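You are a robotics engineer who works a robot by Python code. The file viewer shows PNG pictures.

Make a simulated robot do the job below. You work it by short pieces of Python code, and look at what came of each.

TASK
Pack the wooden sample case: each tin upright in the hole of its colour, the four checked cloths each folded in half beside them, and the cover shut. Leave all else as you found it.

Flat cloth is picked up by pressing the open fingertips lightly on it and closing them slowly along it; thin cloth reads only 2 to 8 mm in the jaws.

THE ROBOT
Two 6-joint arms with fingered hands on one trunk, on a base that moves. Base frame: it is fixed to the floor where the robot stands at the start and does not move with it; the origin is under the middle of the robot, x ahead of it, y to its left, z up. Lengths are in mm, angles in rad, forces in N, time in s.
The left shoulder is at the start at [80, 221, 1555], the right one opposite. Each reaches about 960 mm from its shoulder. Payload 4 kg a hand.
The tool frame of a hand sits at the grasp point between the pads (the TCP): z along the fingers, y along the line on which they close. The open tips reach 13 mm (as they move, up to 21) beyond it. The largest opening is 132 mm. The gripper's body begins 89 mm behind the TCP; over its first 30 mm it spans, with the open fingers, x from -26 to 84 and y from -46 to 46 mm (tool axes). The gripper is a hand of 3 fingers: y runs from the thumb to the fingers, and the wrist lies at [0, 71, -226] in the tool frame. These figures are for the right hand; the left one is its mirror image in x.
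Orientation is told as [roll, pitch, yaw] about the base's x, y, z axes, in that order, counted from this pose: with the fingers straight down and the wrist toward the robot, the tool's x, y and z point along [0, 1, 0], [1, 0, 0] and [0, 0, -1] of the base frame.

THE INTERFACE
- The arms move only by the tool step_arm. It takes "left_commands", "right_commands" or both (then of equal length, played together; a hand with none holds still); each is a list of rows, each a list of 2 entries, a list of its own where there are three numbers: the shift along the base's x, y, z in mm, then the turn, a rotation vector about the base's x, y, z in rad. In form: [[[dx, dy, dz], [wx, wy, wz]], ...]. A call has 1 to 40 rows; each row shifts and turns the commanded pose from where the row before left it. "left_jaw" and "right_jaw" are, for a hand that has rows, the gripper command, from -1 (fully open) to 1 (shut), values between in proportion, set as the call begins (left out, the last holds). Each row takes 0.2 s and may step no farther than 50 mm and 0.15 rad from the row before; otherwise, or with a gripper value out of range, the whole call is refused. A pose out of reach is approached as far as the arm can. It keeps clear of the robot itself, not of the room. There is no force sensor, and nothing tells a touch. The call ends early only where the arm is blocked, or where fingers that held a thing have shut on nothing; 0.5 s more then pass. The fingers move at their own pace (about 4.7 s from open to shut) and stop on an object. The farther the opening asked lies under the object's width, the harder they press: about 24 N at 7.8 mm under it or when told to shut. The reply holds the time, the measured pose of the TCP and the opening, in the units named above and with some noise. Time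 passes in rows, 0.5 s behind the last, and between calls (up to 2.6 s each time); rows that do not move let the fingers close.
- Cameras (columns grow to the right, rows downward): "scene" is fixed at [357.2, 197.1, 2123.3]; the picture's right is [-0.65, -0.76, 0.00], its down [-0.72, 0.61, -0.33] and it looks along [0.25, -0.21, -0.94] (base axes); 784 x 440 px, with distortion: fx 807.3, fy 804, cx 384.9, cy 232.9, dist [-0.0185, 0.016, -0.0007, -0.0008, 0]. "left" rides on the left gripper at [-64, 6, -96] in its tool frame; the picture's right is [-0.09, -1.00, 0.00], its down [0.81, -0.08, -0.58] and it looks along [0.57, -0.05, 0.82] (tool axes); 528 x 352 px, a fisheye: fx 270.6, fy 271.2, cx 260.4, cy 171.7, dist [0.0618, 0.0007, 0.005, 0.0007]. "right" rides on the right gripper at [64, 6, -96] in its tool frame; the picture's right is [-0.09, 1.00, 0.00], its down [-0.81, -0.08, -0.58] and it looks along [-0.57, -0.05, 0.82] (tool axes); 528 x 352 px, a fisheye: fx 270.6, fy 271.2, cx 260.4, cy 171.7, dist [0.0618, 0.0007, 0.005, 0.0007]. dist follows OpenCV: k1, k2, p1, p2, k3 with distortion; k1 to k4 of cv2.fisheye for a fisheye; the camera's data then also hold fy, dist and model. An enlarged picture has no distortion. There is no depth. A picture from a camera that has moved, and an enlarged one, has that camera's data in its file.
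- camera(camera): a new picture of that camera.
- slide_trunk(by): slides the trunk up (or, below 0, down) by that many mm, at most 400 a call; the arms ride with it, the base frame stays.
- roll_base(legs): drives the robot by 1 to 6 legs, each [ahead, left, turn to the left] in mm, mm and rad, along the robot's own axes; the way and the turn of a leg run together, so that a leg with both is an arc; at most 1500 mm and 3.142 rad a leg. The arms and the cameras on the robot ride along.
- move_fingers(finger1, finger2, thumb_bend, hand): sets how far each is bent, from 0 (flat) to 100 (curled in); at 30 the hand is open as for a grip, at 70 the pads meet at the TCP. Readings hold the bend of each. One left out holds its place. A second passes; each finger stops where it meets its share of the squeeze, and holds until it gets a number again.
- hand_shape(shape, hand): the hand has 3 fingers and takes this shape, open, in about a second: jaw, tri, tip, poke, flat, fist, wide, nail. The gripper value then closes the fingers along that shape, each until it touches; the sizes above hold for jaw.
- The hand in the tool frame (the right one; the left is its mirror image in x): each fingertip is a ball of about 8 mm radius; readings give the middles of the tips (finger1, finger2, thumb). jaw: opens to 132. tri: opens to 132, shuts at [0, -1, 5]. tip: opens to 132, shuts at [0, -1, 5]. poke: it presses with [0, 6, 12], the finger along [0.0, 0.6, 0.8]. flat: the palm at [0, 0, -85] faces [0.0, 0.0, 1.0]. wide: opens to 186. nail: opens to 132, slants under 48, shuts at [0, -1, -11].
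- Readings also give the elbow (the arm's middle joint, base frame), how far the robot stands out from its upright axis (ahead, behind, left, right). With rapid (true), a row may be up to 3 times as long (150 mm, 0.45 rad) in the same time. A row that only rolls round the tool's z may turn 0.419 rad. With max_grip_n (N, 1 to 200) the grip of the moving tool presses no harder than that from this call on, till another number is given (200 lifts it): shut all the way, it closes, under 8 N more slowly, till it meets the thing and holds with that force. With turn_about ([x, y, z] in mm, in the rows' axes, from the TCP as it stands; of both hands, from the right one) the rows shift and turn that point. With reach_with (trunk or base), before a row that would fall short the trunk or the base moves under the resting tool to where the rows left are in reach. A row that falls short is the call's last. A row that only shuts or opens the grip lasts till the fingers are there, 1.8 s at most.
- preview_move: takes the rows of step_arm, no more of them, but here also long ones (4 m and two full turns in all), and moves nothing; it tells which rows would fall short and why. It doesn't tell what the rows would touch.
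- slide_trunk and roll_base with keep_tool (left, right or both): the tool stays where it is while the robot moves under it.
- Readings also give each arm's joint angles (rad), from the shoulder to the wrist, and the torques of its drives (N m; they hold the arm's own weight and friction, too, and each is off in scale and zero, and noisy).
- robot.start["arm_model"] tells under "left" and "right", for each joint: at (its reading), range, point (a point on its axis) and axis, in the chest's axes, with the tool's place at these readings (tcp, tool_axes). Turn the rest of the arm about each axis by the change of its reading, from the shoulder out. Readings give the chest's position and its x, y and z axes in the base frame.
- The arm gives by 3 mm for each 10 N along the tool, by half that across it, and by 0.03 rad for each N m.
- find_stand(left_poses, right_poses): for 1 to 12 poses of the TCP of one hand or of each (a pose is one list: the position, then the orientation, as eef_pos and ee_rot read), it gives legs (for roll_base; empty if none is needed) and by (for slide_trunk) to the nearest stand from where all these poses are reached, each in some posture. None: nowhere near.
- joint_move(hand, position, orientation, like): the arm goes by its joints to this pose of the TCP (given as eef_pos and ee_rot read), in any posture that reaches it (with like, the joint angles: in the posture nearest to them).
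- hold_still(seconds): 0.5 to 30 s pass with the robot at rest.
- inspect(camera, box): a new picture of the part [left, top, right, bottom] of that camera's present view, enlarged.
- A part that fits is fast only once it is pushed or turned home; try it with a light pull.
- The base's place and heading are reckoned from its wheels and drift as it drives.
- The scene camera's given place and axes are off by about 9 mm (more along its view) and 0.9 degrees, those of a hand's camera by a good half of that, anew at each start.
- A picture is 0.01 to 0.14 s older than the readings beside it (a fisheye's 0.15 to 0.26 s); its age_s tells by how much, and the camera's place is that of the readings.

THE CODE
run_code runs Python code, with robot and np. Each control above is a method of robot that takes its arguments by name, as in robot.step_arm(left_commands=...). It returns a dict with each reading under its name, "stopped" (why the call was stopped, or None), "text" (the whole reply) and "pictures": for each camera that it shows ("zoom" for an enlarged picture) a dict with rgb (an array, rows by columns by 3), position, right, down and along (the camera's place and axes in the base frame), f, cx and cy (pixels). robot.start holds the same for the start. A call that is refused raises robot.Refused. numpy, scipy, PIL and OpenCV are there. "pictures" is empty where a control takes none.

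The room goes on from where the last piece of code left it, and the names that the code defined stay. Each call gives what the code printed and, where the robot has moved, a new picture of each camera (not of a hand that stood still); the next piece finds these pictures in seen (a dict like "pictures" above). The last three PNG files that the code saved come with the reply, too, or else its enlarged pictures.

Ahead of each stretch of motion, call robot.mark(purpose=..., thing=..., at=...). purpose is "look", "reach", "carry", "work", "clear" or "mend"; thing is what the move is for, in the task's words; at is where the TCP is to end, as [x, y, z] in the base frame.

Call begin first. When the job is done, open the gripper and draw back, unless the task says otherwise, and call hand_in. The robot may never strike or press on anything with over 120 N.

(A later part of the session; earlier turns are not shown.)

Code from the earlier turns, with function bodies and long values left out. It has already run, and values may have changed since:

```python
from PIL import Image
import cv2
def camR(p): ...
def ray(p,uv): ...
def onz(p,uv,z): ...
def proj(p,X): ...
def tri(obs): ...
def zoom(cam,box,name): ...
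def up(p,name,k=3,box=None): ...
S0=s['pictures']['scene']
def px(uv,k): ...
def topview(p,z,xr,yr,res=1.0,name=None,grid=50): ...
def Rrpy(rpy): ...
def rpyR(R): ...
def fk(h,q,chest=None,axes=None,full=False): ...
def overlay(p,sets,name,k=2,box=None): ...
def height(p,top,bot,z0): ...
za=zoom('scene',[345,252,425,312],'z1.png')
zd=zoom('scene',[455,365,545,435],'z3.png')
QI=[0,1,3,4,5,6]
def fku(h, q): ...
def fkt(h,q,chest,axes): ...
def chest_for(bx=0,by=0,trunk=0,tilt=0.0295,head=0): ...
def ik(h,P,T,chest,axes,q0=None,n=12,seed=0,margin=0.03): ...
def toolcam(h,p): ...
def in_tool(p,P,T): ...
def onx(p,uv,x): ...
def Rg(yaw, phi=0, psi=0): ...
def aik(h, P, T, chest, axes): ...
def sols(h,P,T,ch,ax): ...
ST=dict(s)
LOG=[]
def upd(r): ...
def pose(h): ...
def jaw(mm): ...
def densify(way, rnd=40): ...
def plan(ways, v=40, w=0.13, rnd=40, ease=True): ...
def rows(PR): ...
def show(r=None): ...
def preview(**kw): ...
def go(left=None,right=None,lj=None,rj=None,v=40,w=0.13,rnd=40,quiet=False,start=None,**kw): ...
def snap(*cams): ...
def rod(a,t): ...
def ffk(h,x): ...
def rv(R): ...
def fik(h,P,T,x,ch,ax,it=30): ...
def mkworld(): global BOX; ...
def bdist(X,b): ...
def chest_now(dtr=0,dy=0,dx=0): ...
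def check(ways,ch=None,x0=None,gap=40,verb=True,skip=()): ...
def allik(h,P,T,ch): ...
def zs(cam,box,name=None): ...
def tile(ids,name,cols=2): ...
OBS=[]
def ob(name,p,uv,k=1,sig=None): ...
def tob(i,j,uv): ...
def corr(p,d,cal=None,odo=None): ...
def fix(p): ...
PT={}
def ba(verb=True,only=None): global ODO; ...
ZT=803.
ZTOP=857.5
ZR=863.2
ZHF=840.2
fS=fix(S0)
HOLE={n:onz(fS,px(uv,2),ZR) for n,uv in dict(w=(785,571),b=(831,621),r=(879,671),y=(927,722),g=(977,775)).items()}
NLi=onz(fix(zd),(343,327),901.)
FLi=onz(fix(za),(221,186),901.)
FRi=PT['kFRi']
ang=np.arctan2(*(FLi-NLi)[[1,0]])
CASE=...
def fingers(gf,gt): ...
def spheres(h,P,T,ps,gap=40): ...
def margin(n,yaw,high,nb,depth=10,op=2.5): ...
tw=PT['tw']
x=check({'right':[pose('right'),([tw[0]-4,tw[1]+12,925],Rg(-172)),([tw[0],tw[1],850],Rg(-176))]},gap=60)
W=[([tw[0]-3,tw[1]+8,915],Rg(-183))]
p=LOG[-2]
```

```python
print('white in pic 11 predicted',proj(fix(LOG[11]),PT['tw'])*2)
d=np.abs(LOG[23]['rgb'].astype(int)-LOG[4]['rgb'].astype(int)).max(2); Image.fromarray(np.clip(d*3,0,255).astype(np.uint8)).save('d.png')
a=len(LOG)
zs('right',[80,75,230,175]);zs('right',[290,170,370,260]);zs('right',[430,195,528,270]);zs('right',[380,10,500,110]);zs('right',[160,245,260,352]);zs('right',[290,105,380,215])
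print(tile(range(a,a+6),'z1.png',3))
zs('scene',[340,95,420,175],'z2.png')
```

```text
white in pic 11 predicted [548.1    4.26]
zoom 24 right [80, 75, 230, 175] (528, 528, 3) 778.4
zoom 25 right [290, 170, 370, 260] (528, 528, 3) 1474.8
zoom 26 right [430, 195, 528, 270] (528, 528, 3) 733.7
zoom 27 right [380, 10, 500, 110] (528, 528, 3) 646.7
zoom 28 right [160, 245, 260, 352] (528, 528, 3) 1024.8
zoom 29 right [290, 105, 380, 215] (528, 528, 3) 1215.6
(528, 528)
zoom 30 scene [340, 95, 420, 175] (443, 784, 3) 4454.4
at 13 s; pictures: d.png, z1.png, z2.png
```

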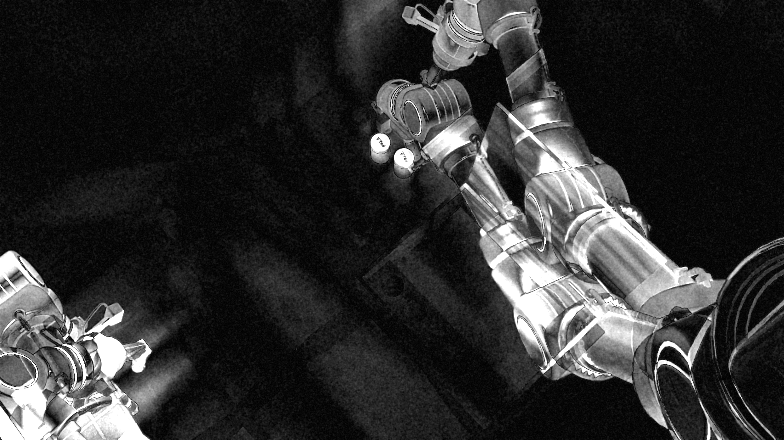

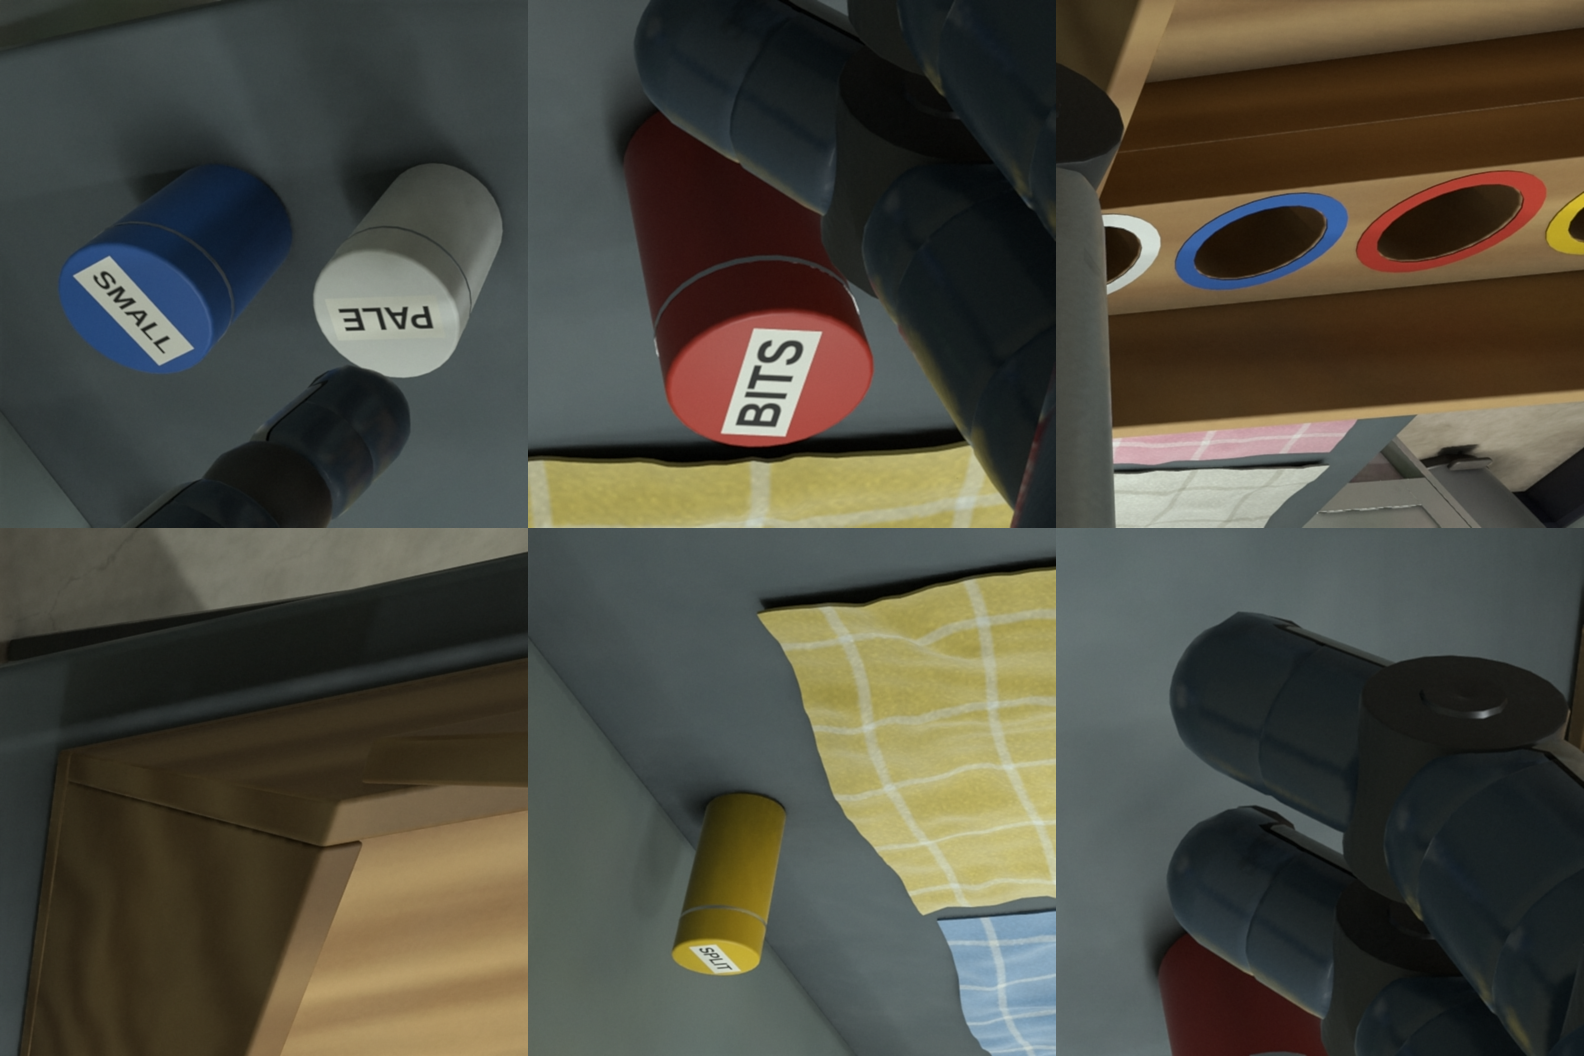

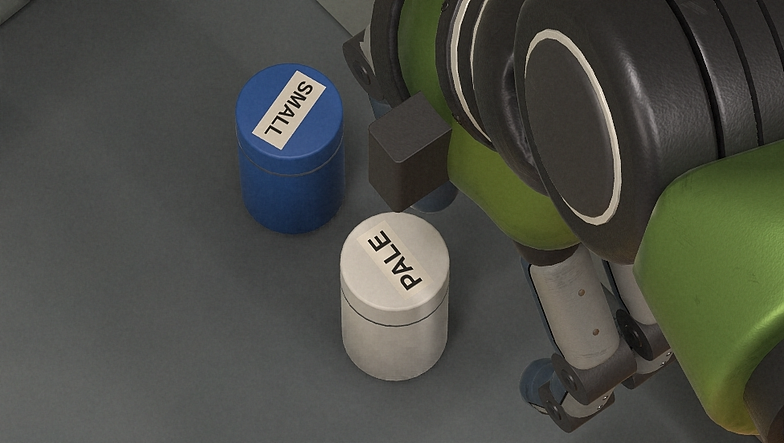

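```python
D={'tb':[(24,(134,312),1),(30,(289,110),1)],'tW':[(24,(387,318),1),(30,(395,260),1)],'tr':[(25,(243,383),1)],
'hb':[(26,(207,241),1)],'hr':[(26,(397,221),1)],'kFRb':[(27,(62,222),1)],'kFRt':[(27,(330,275),1)],'kFRi':[(27,(361,315),1)],
'ty':[(28,(186,432),1)],'cyFR':[(28,(230,86),1)],'cyFL':[(28,(394,387),1),(9,(144,291),1)],'cbFR':[(28,(409,391),1),(9,(138,300),1)]}
for n,l in D.items():
    for p,uv,k in l: ob(n,p,uv,k)
tob(29,0,(200,170));tob(29,1,(186,352));tob(24,2,(357,420))
OBS[:]=[o for o in OBS if not (o[0]=='cbNL' and o[1] is LOG[5])]
ba(only='thk')
```

```text
scene [-8.3 -3.4  2. ] [0.15 0.36 0.63]
left [ 0.3  4.  -3.6] [-0.13  0.02 -0.19]
right [ 9.   7.5 -7.2] [ 0.36 -0.2  -0.77]
odo [0.59 0.96 0.  ] rms 0.89 tool [1.6 0.7 1.1 1.2 0.8 0.6 1.5 0.7 0.5]
bad []
hb [544.1 -35.6 861.9] [1.2 1.2 1.5] | hgA [ 618.6 -233.6  901.1] [1.  1.  1.6] | hgB [ 578.1 -235.3  901.8] [1.1 1.  1.6] | hr [489.5 -38.6 861.9] [1.4 1.4 1.5] | hw [599.1 -33.  862. ] [0.9 1.  1.4] | kFLb [639.3  10.2 802.6] [0.9 1.  1.6] | kFLt [639.   10.1 899.6] [0.8 1.  1.4] | kFRb [ 649.  -230.6  802.7] [1.8 0.9 3.6] | kFRi [ 643.2 -223.2  900.6] [0.9 0.8 1.4] | kFRt [ 649.9 -230.1  900.5] [0.9 0.8 1.4] | tW [ 812.9 -181.8  856.8] [0.9 0.8 1.3] | tb [ 872.7 -190.1  856.6] [0.9 0.7 1.3] | tg [936.5 -67.2 856.7] [1.1 1.  1.3] | tr [713.7 -60.9 856.6] [0.7 0.8 1.3] | tw [ 765.  -196.   856.7] [1.  0.8 1.3] | ty [929.7 181.5 856.7] [1.4 1.7 1.3] |
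at 13 s; pictures: none, as the robot has not moved
```

```python
def setworld():
    global ZTOP,ZR,ZHF,HOLE,CASE,fS
    ZTOP=PT['tr'][2]; ZR=PT['hb'][2]; ZHF=ZR-23; fS=fix(S0)
    HOLE={n:onz(fS,px(uv,2),ZR) for n,uv in dict(w=(785,571),b=(831,621),r=(879,671),y=(927,722),g=(977,775)).items()}
    zt=PT['kFRi'][2]; NLi=onz(fix(zd),(343,327),zt); FLi=onz(fix(za),(221,186),zt); FRi=PT['kFRi']
    CASE=dict(c=((NLi+FRi)/2)[:2],ang=np.arctan2(*(FLi-NLi)[[1,0]]),hx=np.linalg.norm(FLi-NLi)/2,hy=np.linalg.norm(FLi-FRi)/2,H=zt-ZT,lean=np.radians(5.5)); mkworld()
ZT=802.3; setworld(); print(HOLE,CASE)
def tinpath(t,hn,yp,yh):
    return [(np.array([t[0],t[1],853.]),Rg(yp)),(np.array([t[0]-15,t[1],930]),Rg(yp)),(np.array([*(0.5*(t[:2]+HOLE[hn][:2])),985]),Rg((yp+yh)/2)),(np.array([*HOLE[hn][:2],975]),Rg(yh)),(np.array([*HOLE[hn][:2],897]),Rg(yh))]
for tr in (-100,-160,-220):
    print('trunk',tr); ch=chest_now(tr)
    for tn,hn,yp,yh in (('tW','w',-152,-135),('tb','b',-175,-150),('tr','r',-125,-150),('ty','y',-148,-150),('tg','g',-160,-135)):
        W=tinpath(PT[tn],hn,yp,yh); x,e,_=fik('right',*W[0],[.2,.4,1,.4,-1,2.4],*ch,it=80)
        print(' ',tn,end=' '); check({'right':W},ch=ch,x0={'right':x},gap=32,skip=('table','wallL','wallF'))
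    for P,R in (([715,371,985],Rg(90)),([715,371,985],Rg(110)),([715,371,885],Rg(90))):
        print('  left',fik('left',np.array(P,float),R,np.array(ST['left_joint angles'])[QI],*ch)[0])
```

```text
{'w': array([600.29, -33.05, 861.9 ]), 'b': array([544.9 , -34.85, 861.9 ]), 'r': array([489.57, -37.84, 861.9 ]), 'y': array([434.7 , -40.24, 861.9 ]), 'g': array([378.73, -42.76, 861.9 ])} {'c': array([ 492.26, -117.  ]), 'ang': np.float64(0.04534091392219494), 'hx': np.float64(146.0511226506364), 'hy': np.float64(112.91312951381943), 'H': np.float64(98.27853316491132), 'lean': np.float64(0.09599310885968812)}
trunk -100
  tW right n 11 ikerr 0.0 margin(j,row) (0.43, 3, 9) step 0.17 end [0.06, -0.18, 2.0, 0.53, -1.33, 2.29] {'lid': (21, 9, 0)}
  tb right n 14 ikerr 0.1 margin(j,row) (0.24, 6, 3) step 0.20 end [0.03, -0.37, 2.15, 0.38, -1.17, 2.55] {}
  tr right n 11 ikerr 0.0 margin(j,row) (0.16, 3, 8) step 0.15 end [0.05, -0.53, 2.24, 0.4, -1.12, 2.5] {}
  ty right n 18 ikerr 1338.5 margin(j,row) (-5.15, 2, 4) step 3.35 end [0.09, 5.59, 2.32, 3.59, -5.23, -0.72] {}
  tg right n 19 ikerr 10.9 margin(j,row) (0.01, 3, 16) step 0.37 end [0.32, -0.82, 2.36, 0.66, -1.24, 1.91] {'wallN': (-4, 25, 19)}
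  left [ 0.13  0.31  1.69  0.76 -1.97  1.75]
  left [ 0.13  0.25  1.78  0.69 -1.78  2.02]
  left [ 0.13  0.27  1.46  0.7  -1.76  1.56]
trunk -160
  tW right n 11 ikerr 0.0 margin(j,row) (0.3, 5, 8) step 0.15 end [0.06, -0.15, 2.14, 0.51, -1.48, 2.38] {'lid': (20, 9, 0)}
  tb right n 14 ikerr 0.0 margin(j,row) (0.14, 3, 12) step 0.17 end [0.03, -0.34, 2.3, 0.36, -1.34, 2.62] {}
  tr right n 11 ikerr 0.0 margin(j,row) (0.03, 3, 9) step 0.14 end [0.05, -0.51, 2.41, 0.38, -1.29, 2.58] {}
  ty right n 18 ikerr 1332.6 margin(j,row) (-5.24, 2, 3) step 3.48 end [0.09, 5.6, 2.49, 3.55, -5.07, -0.64] {}
  tg right n 19 ikerr 0.1 margin(j,row) (-0.15, 3, 16) step 0.22 end [0.32, -0.83, 2.54, 0.64, -1.37, 2.01] {'wallN': (-4, 25, 19)}
  left [ 0.13  0.38  1.79  0.81 -2.08  1.88]
  left [ 0.13  0.32  1.88  0.72 -1.9   2.13]
  left [ 0.13  0.29  1.61  0.73 -1.89  1.67]
trunk -220
  tW right n 11 ikerr 0.0 margin(j,row) (0.13, 5, 8) step 0.13 end [0.06, -0.08, 2.27, 0.51, -1.65, 2.48] {'wallN': (-5, 4, 8), 'lid': (18, 9, 0)}
  tb right n 14 ikerr 0.1 margin(j,row) (0.03, 3, 12) step 0.15 end [0.03, -0.26, 2.43, 0.35, -1.53, 2.69] {'wallN': (-5, 4, 9)}
  tr right n 11 ikerr 0.0 margin(j,row) (-0.1, 3, 9) step 0.15 end [0.05, -0.44, 2.55, 0.36, -1.49, 2.66] {'wallN': (-5, 4, 5)}
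  ty right n 18 ikerr 0.1 margin(j,row) (-0.22, 3, 16) step 0.24 end [0.09, -0.64, 2.65, 0.39, -1.41, 2.59] {'wallN': (-4, 4, 11)}
  tg right n 19 ikerr 0.1 margin(j,row) (-0.29, 3, 16) step 0.19 end [0.32, -0.8, 2.7, 0.62, -1.53, 2.13] {'wallN': (-5, 4, 10)}
  left [ 0.13  0.46  1.86  0.89 -2.18  2.01]
  left [ 0.13  0.41  1.94  0.76 -2.02  2.24]
  left [ 0.13  0.34  1.72  0.78 -2.01  1.79]
at 13 s; pictures: none, as the robot has not moved
```

```python
t=PT['tW']; ZG=ZTOP-8.5+4.5
robot.mark(purpose='reach',thing='white tin',at=[float(t[0]),float(t[1]),float(ZG)])
r=upd(robot.slide_trunk(by=-100,keep_tool='right')); show(r)
W=[([t[0],t[1],900],Rg(-155)),([t[0],t[1],ZG],Rg(-155))]
check({'right':[pose('right')]+W},gap=56)
go(right=W,v=30,rnd=20); snap('right')
p=LOG[-1]; overlay(fix(p),[(np.array([PT[k] for k in ('tW','tr','kFRb','kFLb','cyNR','cyFR','tg','tb')]),(255,0,255))],'o.png',2)
zs('right',[150,90,380,260],'z1.png')
```

```text
left [715.3, 370.1, 885.8] [0.002, -0.003, 1.567] gap 42.9 q [0.13, 0.27, 0.0, 1.46, 0.7, -1.77, 1.56] tq [0.7, 15.2, -1.7, 5.6, 0.9, -0.1, -0.1]
right [763.4, -189.0, 915.3] [-0.004, 0.003, 3.086] gap 56.2 q [0.26, 0.24, 0.0, 1.58, 0.16, -1.12, 2.92] tq [-3.3, 15.8, 0.4, 8.0, -0.2, 0.7, 0.1]
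chest [166.3, 158.8, 1456.7] lean [0.0172, 0.0059] base [141.2, 150.4, 0.001] t 15.5
right n 6 ikerr 0.0 margin(j,row) (0.16, 6, 1) step 0.15 end [0.28, 0.42, 1.13, 0.52, -1.04, 2.27] {'lid': (24, 9, 6), 'table': (38, 18, 6)}
left [714.9, 370.4, 885.4] [0.002, -0.003, 1.567] gap 42.9 q [0.13, 0.27, 0.0, 1.46, 0.7, -1.77, 1.56] tq [1.1, 15.5, -1.5, 5.6, 0.8, -0.0, -0.1]
right [813.4, -181.5, 852.2] [0.002, -0.005, -2.705] gap 56.2 q [0.28, 0.43, 0.0, 1.13, 0.52, -1.04, 2.27] tq [-3.2, 19.0, -0.5, 8.1, 0.0, 0.8, 0.1]
chest [166.3, 158.8, 1456.7] lean [0.0171, 0.0059] base [141.3, 150.4, 0.001] t 18.1
 err right [ 0.5  0.3 -0.4] [-0.004, 0.004, 0.0] rows 7
pic 31 right
zoom 32 right [150, 90, 380, 260] (528, 528, 3) 572.5
at 18 s; pictures: scene, right, left, o.png, z1.png
```

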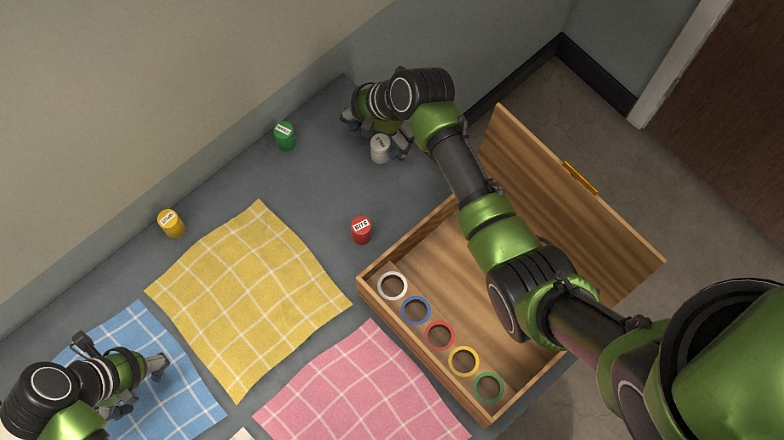

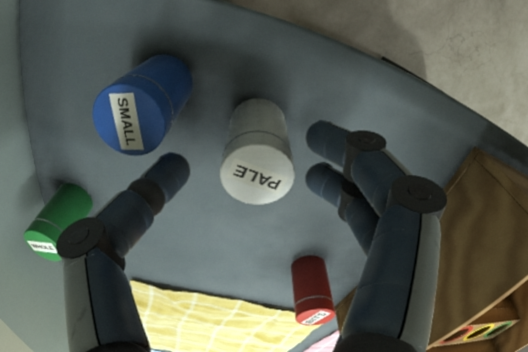

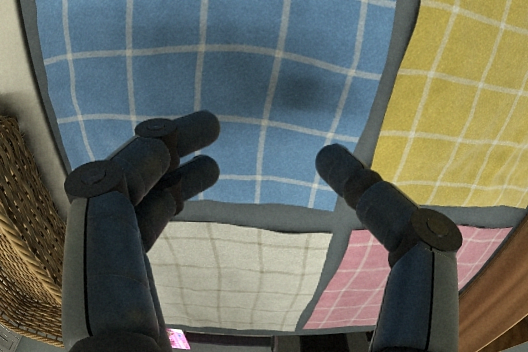

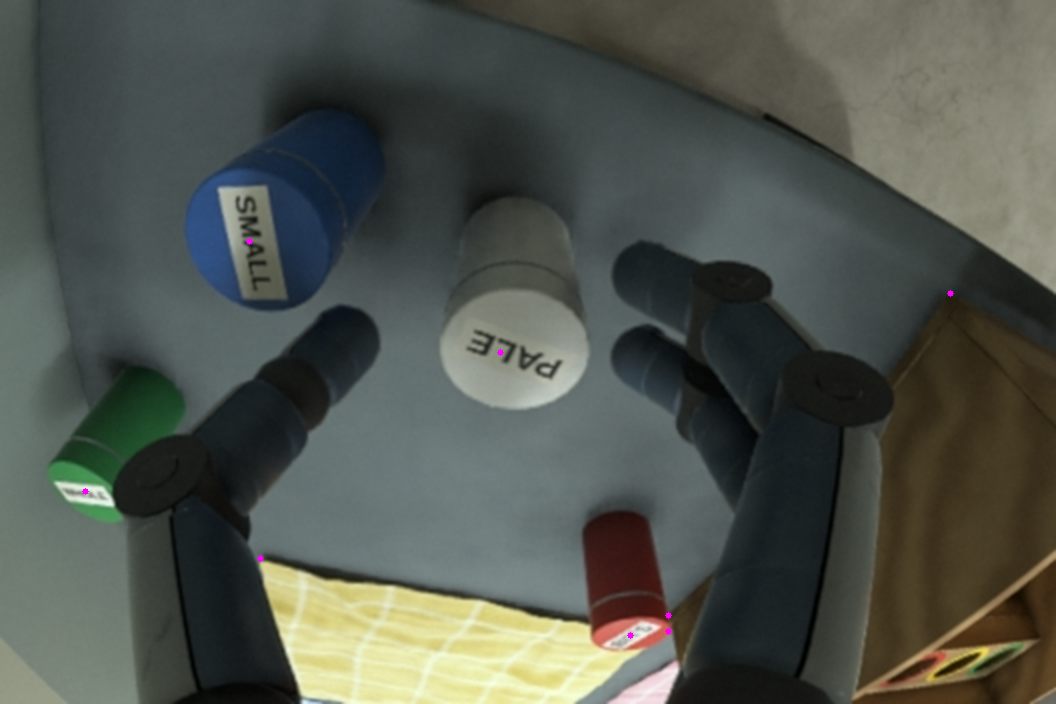

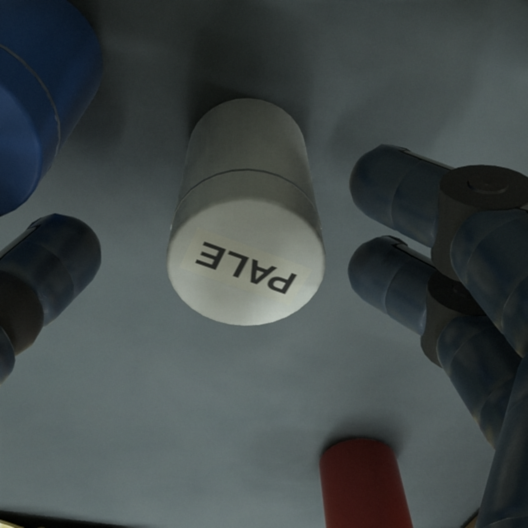

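```python
t=onz(fix(LOG[32]),(245,266),ZTOP); print(t,PT['tW'])
z=zs('scene',[340,95,420,175],'z2.png')
r=go(right=[([t[0],t[1],ZG],Rg(-155))],v=3)
r=upd(robot.step_arm(right_commands=[[[0,0,0],[0,0,0]]],right_jaw=1,max_grip_n=10)); show(r); print(ST['right_fingertips'],ST['right_bend'])
zs('right',[150,90,380,260],'z1.png')
```

```text
[ 809.55 -182.36  856.65] [ 812.86 -181.82  856.84]
zoom 33 scene [340, 95, 420, 175] (443, 784, 3) 4454.4
left [714.9, 370.4, 885.4] [0.002, -0.003, 1.567] gap 42.9 q [0.13, 0.27, 0.0, 1.46, 0.7, -1.77, 1.56] tq [0.9, 15.0, -1.7, 5.5, 0.8, -0.0, -0.2]
right [809.5, -182.4, 852.8] [-0.002, 0.002, -2.705] gap 56.2 q [0.29, 0.41, 0.0, 1.15, 0.53, -1.04, 2.27] tq [-1.7, 18.7, 0.5, 7.6, 0.2, 0.5, 0.0]
chest [166.3, 158.7, 1456.7] lean [0.0172, 0.0058] base [141.3, 150.4, 0.001] t 19.1
 err right [-0.1 -0.   0.2] [0.003, -0.001, 0.0] rows 3
left [714.9, 370.4, 885.4] [0.002, -0.003, 1.567] gap 42.9 q [0.13, 0.27, 0.0, 1.46, 0.7, -1.77, 1.56] tq [1.3, 15.2, -1.3, 6.0, 0.8, 0.0, -0.1]
right [809.2, -182.4, 852.5] [-0.002, 0.002, -2.705] gap 28.3 q [0.29, 0.41, 0.0, 1.15, 0.53, -1.04, 2.27] tq [-3.4, 18.0, -0.4, 7.2, 0.0, 0.7, 0.0]
chest [166.4, 158.7, 1456.7] lean [0.0172, 0.0059] base [141.2, 150.4, 0.001] t 21.3
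[[12.2, 20.5, 5.3], [-11.9, 22.1, 4.6], [0.4, -22.0, 4.2]] [62.0, 61.0, 62.0]
zoom 34 right [150, 90, 380, 260] (528, 528, 3) 572.5
at 21 s; pictures: scene, right, z2.png, z1.png
```

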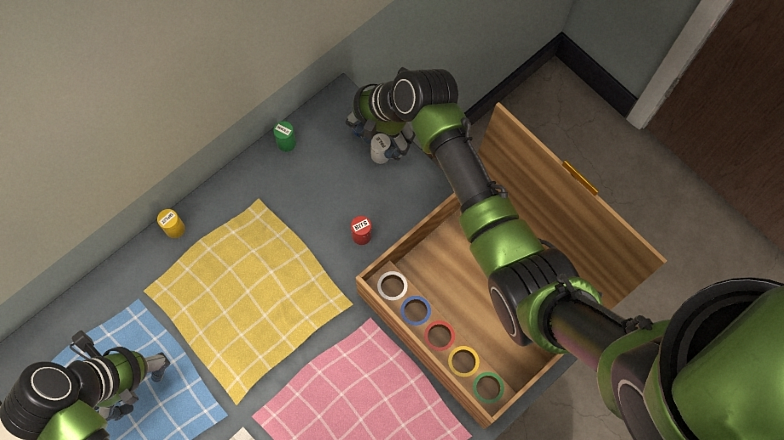

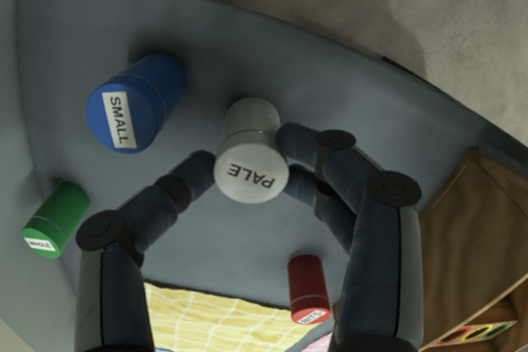

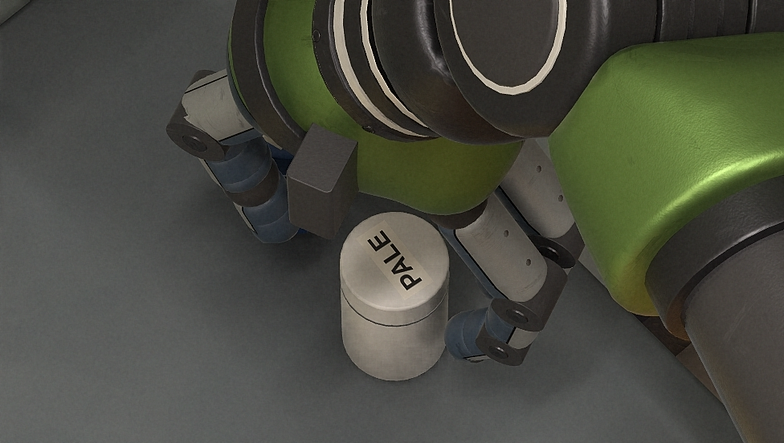

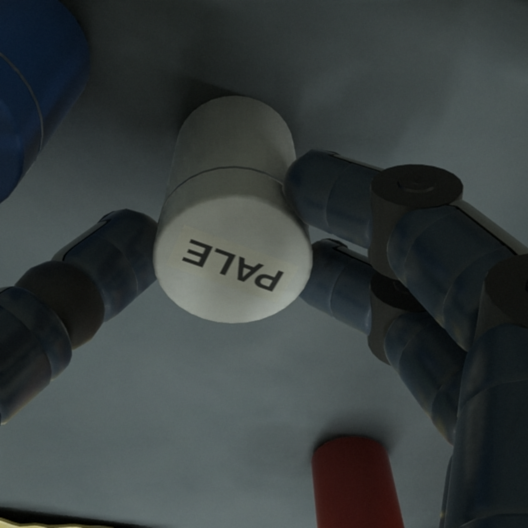

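```python
for i,uv in ((30,(395,260)),(24,(387,318)),(32,(245,266)),(34,(232,264))): print(i,onz(fix(LOG[i]),uv,ZTOP))
for i,uv in ((30,(289,110)),(24,(134,312)),(31,px((252,243),2))): print(i,onz(fix(LOG[i]),uv,ZTOP))
for i in (22,24,25,26,27,28,29,31,32,34): print(i,LOG[i]['position'],LOG[i]['P'],LOG[i]['age_s'])
a=len(LOG)
zs('right',[80,45,200,165]);zs('right',[200,90,310,215]);zs('right',[10,170,100,270]);zs('right',[270,245,350,335]);zs('right',[440,130,528,220]);zs('right',[430,300,528,352])
print(tile(range(a,a+6),'z1.png',3))
```

```text
30 [ 811.38 -182.62  856.65]
24 [ 812.75 -180.77  856.65]
32 [ 809.55 -182.36  856.65]
34 [ 808.13 -182.65  856.65]
30 [ 872.95 -189.93  856.65]
24 [ 870.97 -189.98  856.65]
31 [ 871.92 -189.88  856.65]
22 [ 754.9 -250.3 1011.2] [ 763.6 -188.1  915.5] 0.18
24 [ 754.9 -250.3 1011.2] [ 763.6 -188.1  915.5] 0.18
25 [ 754.9 -250.3 1011.2] [ 763.6 -188.1  915.5] 0.18
26 [ 754.9 -250.3 1011.2] [ 763.6 -188.1  915.5] 0.18
27 [ 754.9 -250.3 1011.2] [ 763.6 -188.1  915.5] 0.18
28 [ 754.9 -250.3 1011.2] [ 763.6 -188.1  915.5] 0.18
29 [ 754.9 -250.3 1011.2] [ 763.6 -188.1  915.5] 0.18
31 [ 836.3 -239.8  948.5] [ 813.4 -181.5  852.2] 0.168
32 [ 836.3 -239.8  948.5] [ 813.4 -181.5  852.2] 0.168
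34 [ 831.8 -241.2  948.6] [ 809.2 -182.4  852.5] 0.182
zoom 35 right [80, 45, 200, 165] (528, 528, 3) 896.0
zoom 36 right [200, 90, 310, 215] (528, 528, 3) 1108.9
zoom 37 right [10, 170, 100, 270] (528, 528, 3) 858.3
zoom 38 right [270, 245, 350, 335] (528, 528, 3) 1268.7
zoom 39 right [440, 130, 528, 220] (528, 528, 3) 858.9
zoom 40 right [430, 300, 528, 352] (528, 528, 3) 609.7
(528, 528)
at 21 s; pictures: z1.png
```

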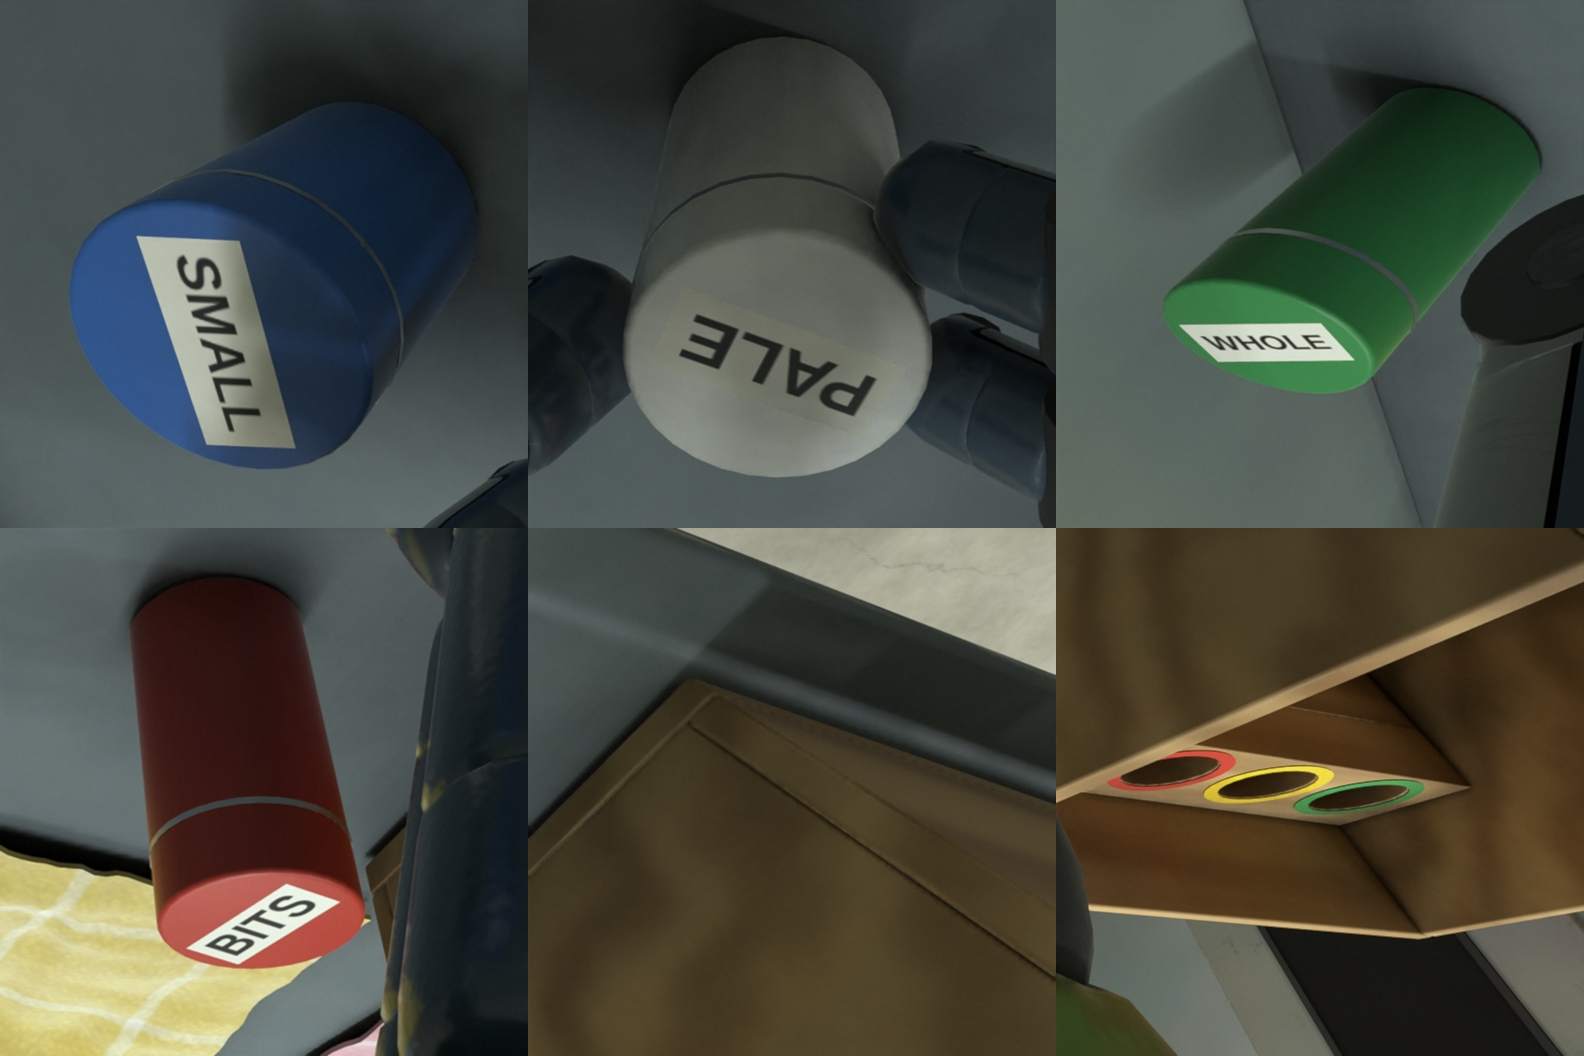

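```python
D={'tb':[(35,(222.2,350.4),1)],'tg':[(37,(211,342.5),1)],'tr':[(38,(262,397),1)],'kFRb':[(39,(164,151),1)],
'hy':[(40,(213,256),1),(0,(927,722),2)],'hg':[(40,(304,269),1),(zd,(319,142),1)],'hr':[(40,(115,242),1)],'tW':[(32,(245,266),1)]}
for n,l in D.items():
    for p,uv,k in l: ob(n,p,uv,k)
ba(only='thk'); setworld()
def inhand(i,uv,zt):
    p=LOG[i]; pt=in_tool(fix(p),p['P'],p['T']); return onz(pt,uv,zt)
ZTOOL=LOG[36]['P'][2]-ZTOP; off=inhand(36,(250,366),ZTOOL); print('in hand',off)
P0=pose('right')[0]; H=PT['hw']
def above(H,yaw,off,z): o=Rg(yaw)@off; return (np.array([H[0]-o[0],H[1]-o[1],z]),Rg(yaw))
W=[(P0+[-3,3,70],Rg(-155)),([720,-110,975],Rg(-146)),above(H,-135,off,972),above(H,-135,off,950)]
check({'right':[pose('right')]+W},gap=29)
robot.mark(purpose='carry',thing='white tin',at=[float(H[0]),float(H[1]),897])
go(right=W,rnd=30); snap('right','scene'); zs('right',[170,50,350,230],'z1.png')
```

```text
scene [-5.2 -3.6  1.9] [0.16 0.49 0.55]
left [-0.1  4.  -4. ] [-0.06  0.06 -0.14]
right [ 9.2  7.  -7.3] [ 0.22 -0.3  -0.73]
odo [0.43 0.9  0.  ] rms 0.89 tool [1.9 0.9 1.1 1.  0.8 0.6 1.5 0.8 0.8]
bad [('tW', 'right', 3.7)]
hb [543.7 -35.6 862.8] [1.1 1.2 1.3] | hg [378.1 -42.8 862.8] [1.3 1.4 1.3] | hgA [ 618.  -233.7  901.5] [0.9 0.9 1.5] | hgB [ 577.5 -235.4  902.4] [1.  1.  1.5] | hr [489.  -38.7 862.7] [1.4 1.4 1.3] | hw [598.7 -33.2 862.9] [0.9 1.  1.3] | hy [434.3 -40.8 862.8] [1.6 1.6 1.3] | kFLb [638.8   9.9 803.4] [0.8 1.  1.5] | kFLt [638.8   9.9 900.3] [0.8 1.  1.3] | kFRb [ 648.4 -230.5  803.4] [1.2 0.8 1.8] | kFRi [ 642.6 -223.3  900.9] [0.8 0.8 1.3] | kFRt [ 649.3 -230.2  900.8] [0.8 0.8 1.3] | tW [ 811.2 -182.4  857.7] [0.7 0.7 1.1] | tb [ 871.3 -190.3  857.4] [0.7 0.7 1.1] | tg [935.6 -67.8 857.5] [0.9 0.9 1.1] | tr [713.3 -61.2 857.4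] [0.6 0.7 1.1] | tw [ 764.4 -196.   857.4] [0.9 0.8 1.1] | ty [928.8 180.4 857.5] [1.3 1.6 1.1] | 
in hand [-0.18  1.   -4.89]
right n 10 ikerr 0.0 margin(j,row) (0.4, 3, 9) step 0.16 end [0.06, -0.16, 2.13, 0.51, -1.47, 2.37] {'lid': (22, 9, 0), 'table': (38, 18, 0)}
left [715.2, 370.4, 885.2] [0.002, -0.003, 1.567] gap 42.9 q [0.13, 0.27, 0.0, 1.46, 0.7, -1.77, 1.56] tq [0.8, 15.7, -1.3, 5.4, 0.8, 0.0, -0.1]
right [599.8, -32.5, 950.9] [0.0, -0.002, -2.355] gap 27.6 q [0.06, -0.15, 0.0, 2.13, 0.51, -1.47, 2.37] tq [-2.0, 8.5, 0.5, 7.2, 0.2, 0.5, 0.2]
chest [165.4, 159.3, 1456.7] lean [0.0163, 0.0062] base [141.6, 150.4, 0.001] t 24.5
 err right [0.2 0.1 0.9] [-0.001, 0.001, 0.001] rows 10
pic 41 right
pic 42 scene
zoom 43 right [170, 50, 350, 230] (528, 528, 3) 725.9
at 25 s; pictures: scene, right, z1.png
```

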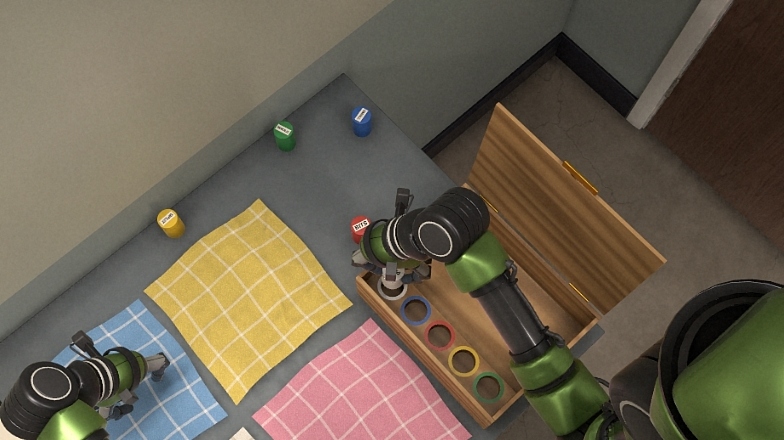

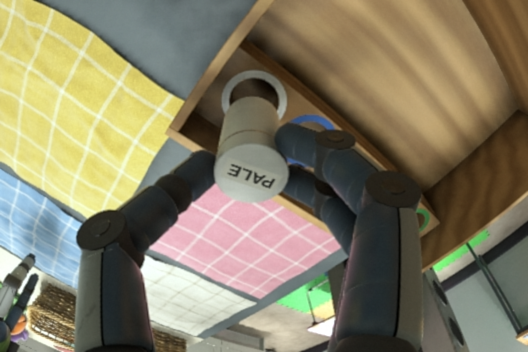

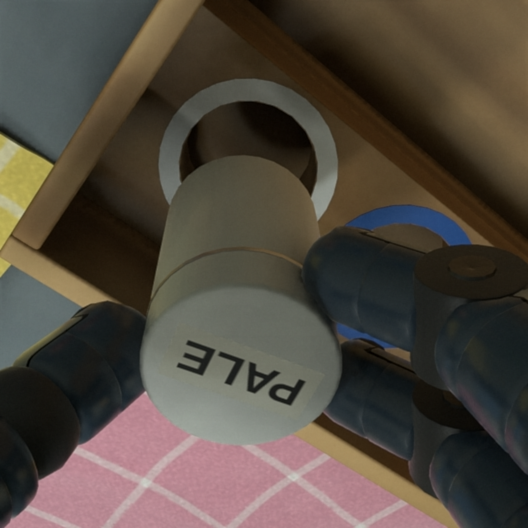

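```python
def circ(c,r,R=np.eye(3),n=48):
    a=np.linspace(0,2*np.pi,n,endpoint=False); return np.array(c)+np.c_[r*np.cos(a),r*np.sin(a),0*a]@R.T
def dots(p,sets,name,k=2):
    im=np.array(Image.fromarray(p['rgb']).resize((p['rgb'].shape[1]*k,p['rgb'].shape[0]*k),Image.LANCZOS)).copy(); f=fix(p)
    for pts,col in sets:
        for uv in np.atleast_2d(proj(f,pts)):
            c=((uv+0.5)*k-0.5)
            if np.all(np.abs(c)<1e4): cv2.circle(im,(int(round(c[0])),int(round(c[1]))),2,col,-1)
    Image.fromarray(im).save(name)
def tinsets(H,off):
    P,T=pose('right'); top=P+T@off; bot=P+T@(off+[0,0,54.3])
    return [(circ([H[0],H[1],ZR],18.75),(255,0,255)),(circ([H[0],H[1],ZR],24.5),(255,0,255)),(circ(top,16.9,T),(0,255,0)),(circ(bot,16.9,T),(0,255,0))]
z=zs('right',[195,60,315,210]); dots(z,tinsets(PT['hw'],off),'o.png')
z=zs('scene',[360,250,430,310]); dots(z,tinsets(PT['hw'],off),'o2.png')
```

```text
zoom 44 right [195, 60, 315, 210] (528, 528, 3) 904.4
zoom 45 scene [360, 250, 430, 310] (443, 784, 3) 5937.1
at 25 s; pictures: o.png, o2.png
```

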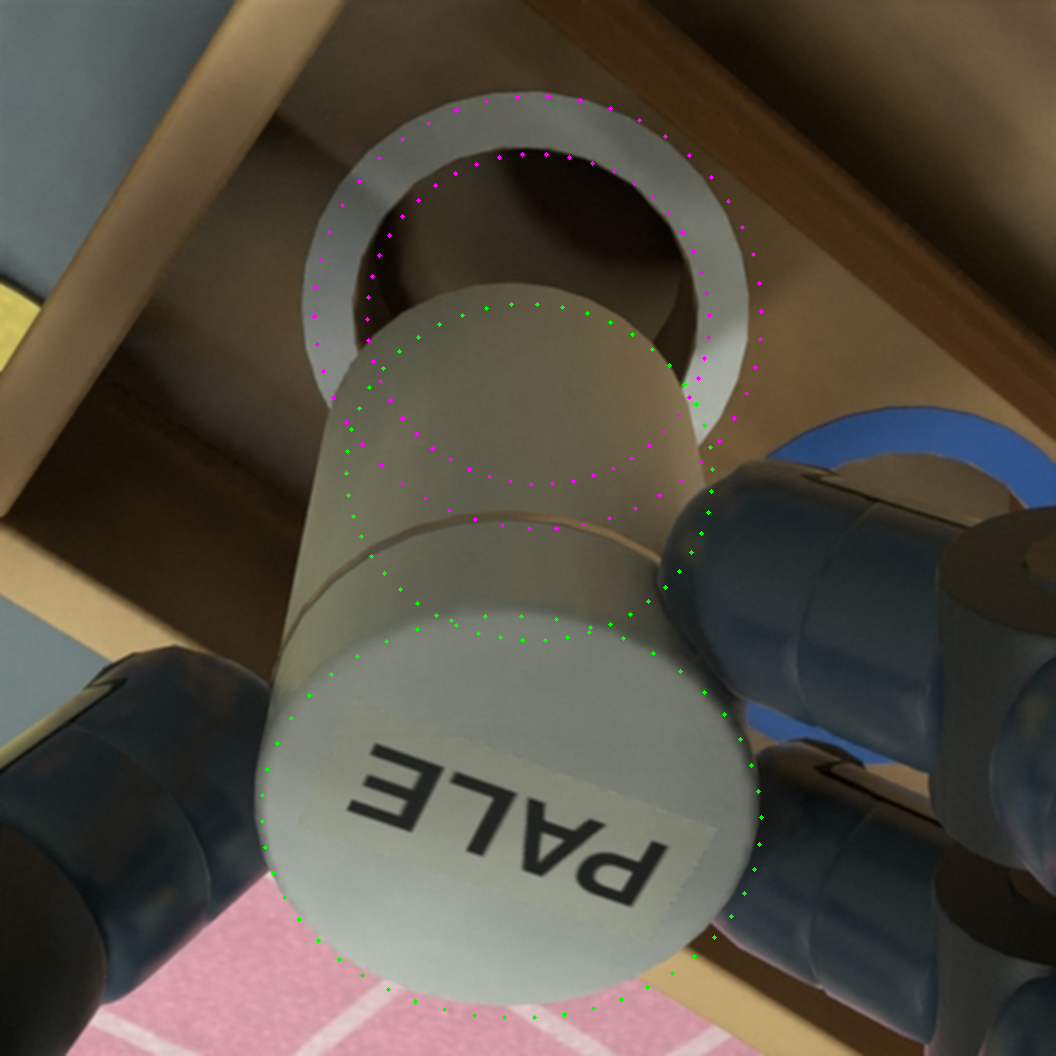

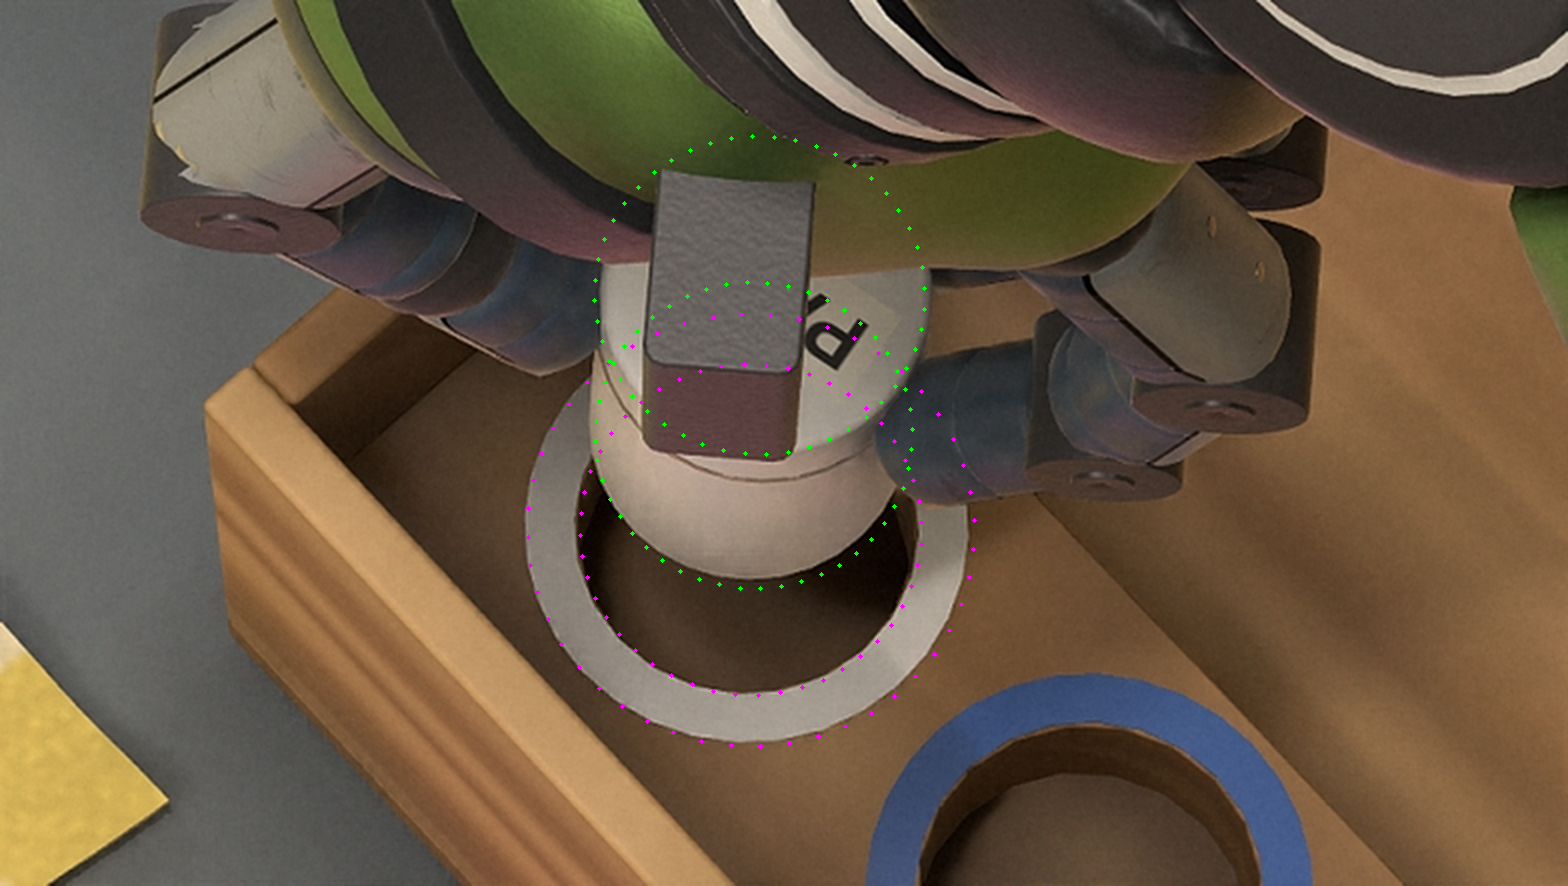

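```python
tgt=above(PT['hw'],-135,off,0)[0]+Rg(-135)@np.array([-1.0,0,0])
L=fingers(21.5,22.5)
for zz in (889,893,896):
    X=np.array([tgt[0],tgt[1],zz])+L[:,:3]@Rg(-135).T; print(zz,[round(float((bdist(X,BOX[k])-L[:,3]).min()),1) for k in('wallF','wallL')])
go(right=[([tgt[0],tgt[1],918],Rg(-135))],v=16)
go(right=[([tgt[0],tgt[1],895],Rg(-135))],v=7); print(ST['right_fingertips'])
z=zs('right',[150,50,350,230]); dots(z,tinsets(PT['hw'],off),'o.png')
z=zs('scene',[360,250,430,310],'o2.png')
```

```text
889 [-2.2, -2.7]
893 [0.1, -0.3]
896 [1.7, 1.1]
left [715.2, 370.4, 885.3] [0.002, -0.003, 1.567] gap 42.9 q [0.13, 0.27, 0.0, 1.46, 0.7, -1.77, 1.56] tq [1.5, 15.5, -1.6, 5.4, 0.8, 0.0, -0.1]
right [598.6, -31.6, 917.9] [0.0, -0.002, -2.355] gap 27.6 q [0.06, -0.18, 0.0, 2.06, 0.52, -1.38, 2.33] tq [-1.6, 6.2, 0.1, 7.7, 0.2, 0.8, 0.2]
chest [165.2, 159.4, 1456.7] lean [0.0162, 0.0063] base [141.6, 150.5, 0.001] t 25.8
 err right [-0.3  0.3 -0.1] [-0.001, 0.001, 0.001] rows 4
left [715.3, 370.4, 885.3] [0.002, -0.003, 1.567] gap 42.9 q [0.13, 0.27, 0.0, 1.46, 0.7, -1.77, 1.56] tq [1.1, 15.1, -1.4, 5.6, 0.8, -0.1, -0.1]
right [599.6, -32.3, 894.8] [0.0, 0.005, -2.354] gap 27.6 q [0.07, -0.19, 0.0, 2.0, 0.53, -1.32, 2.28] tq [-2.6, 6.4, 0.7, 6.8, 0.2, 0.8, 0.1]
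chest [165.2, 159.3, 1456.7] lean [0.0161, 0.0062] base [141.7, 150.4, 0.001] t 27.1
 err right [ 0.7 -0.4 -0.2] [0.004, -0.004, 0.002] rows 5
[[12.2, 20.5, 5.3], [-11.9, 22.1, 4.6], [-0.6, -21.3, 4.5]]
zoom 46 right [150, 50, 350, 230] (528, 528, 3) 647.1
zoom 47 scene [360, 250, 430, 310] (443, 784, 3) 5937.1
at 27 s; pictures: scene, right, o.png, o2.png
```

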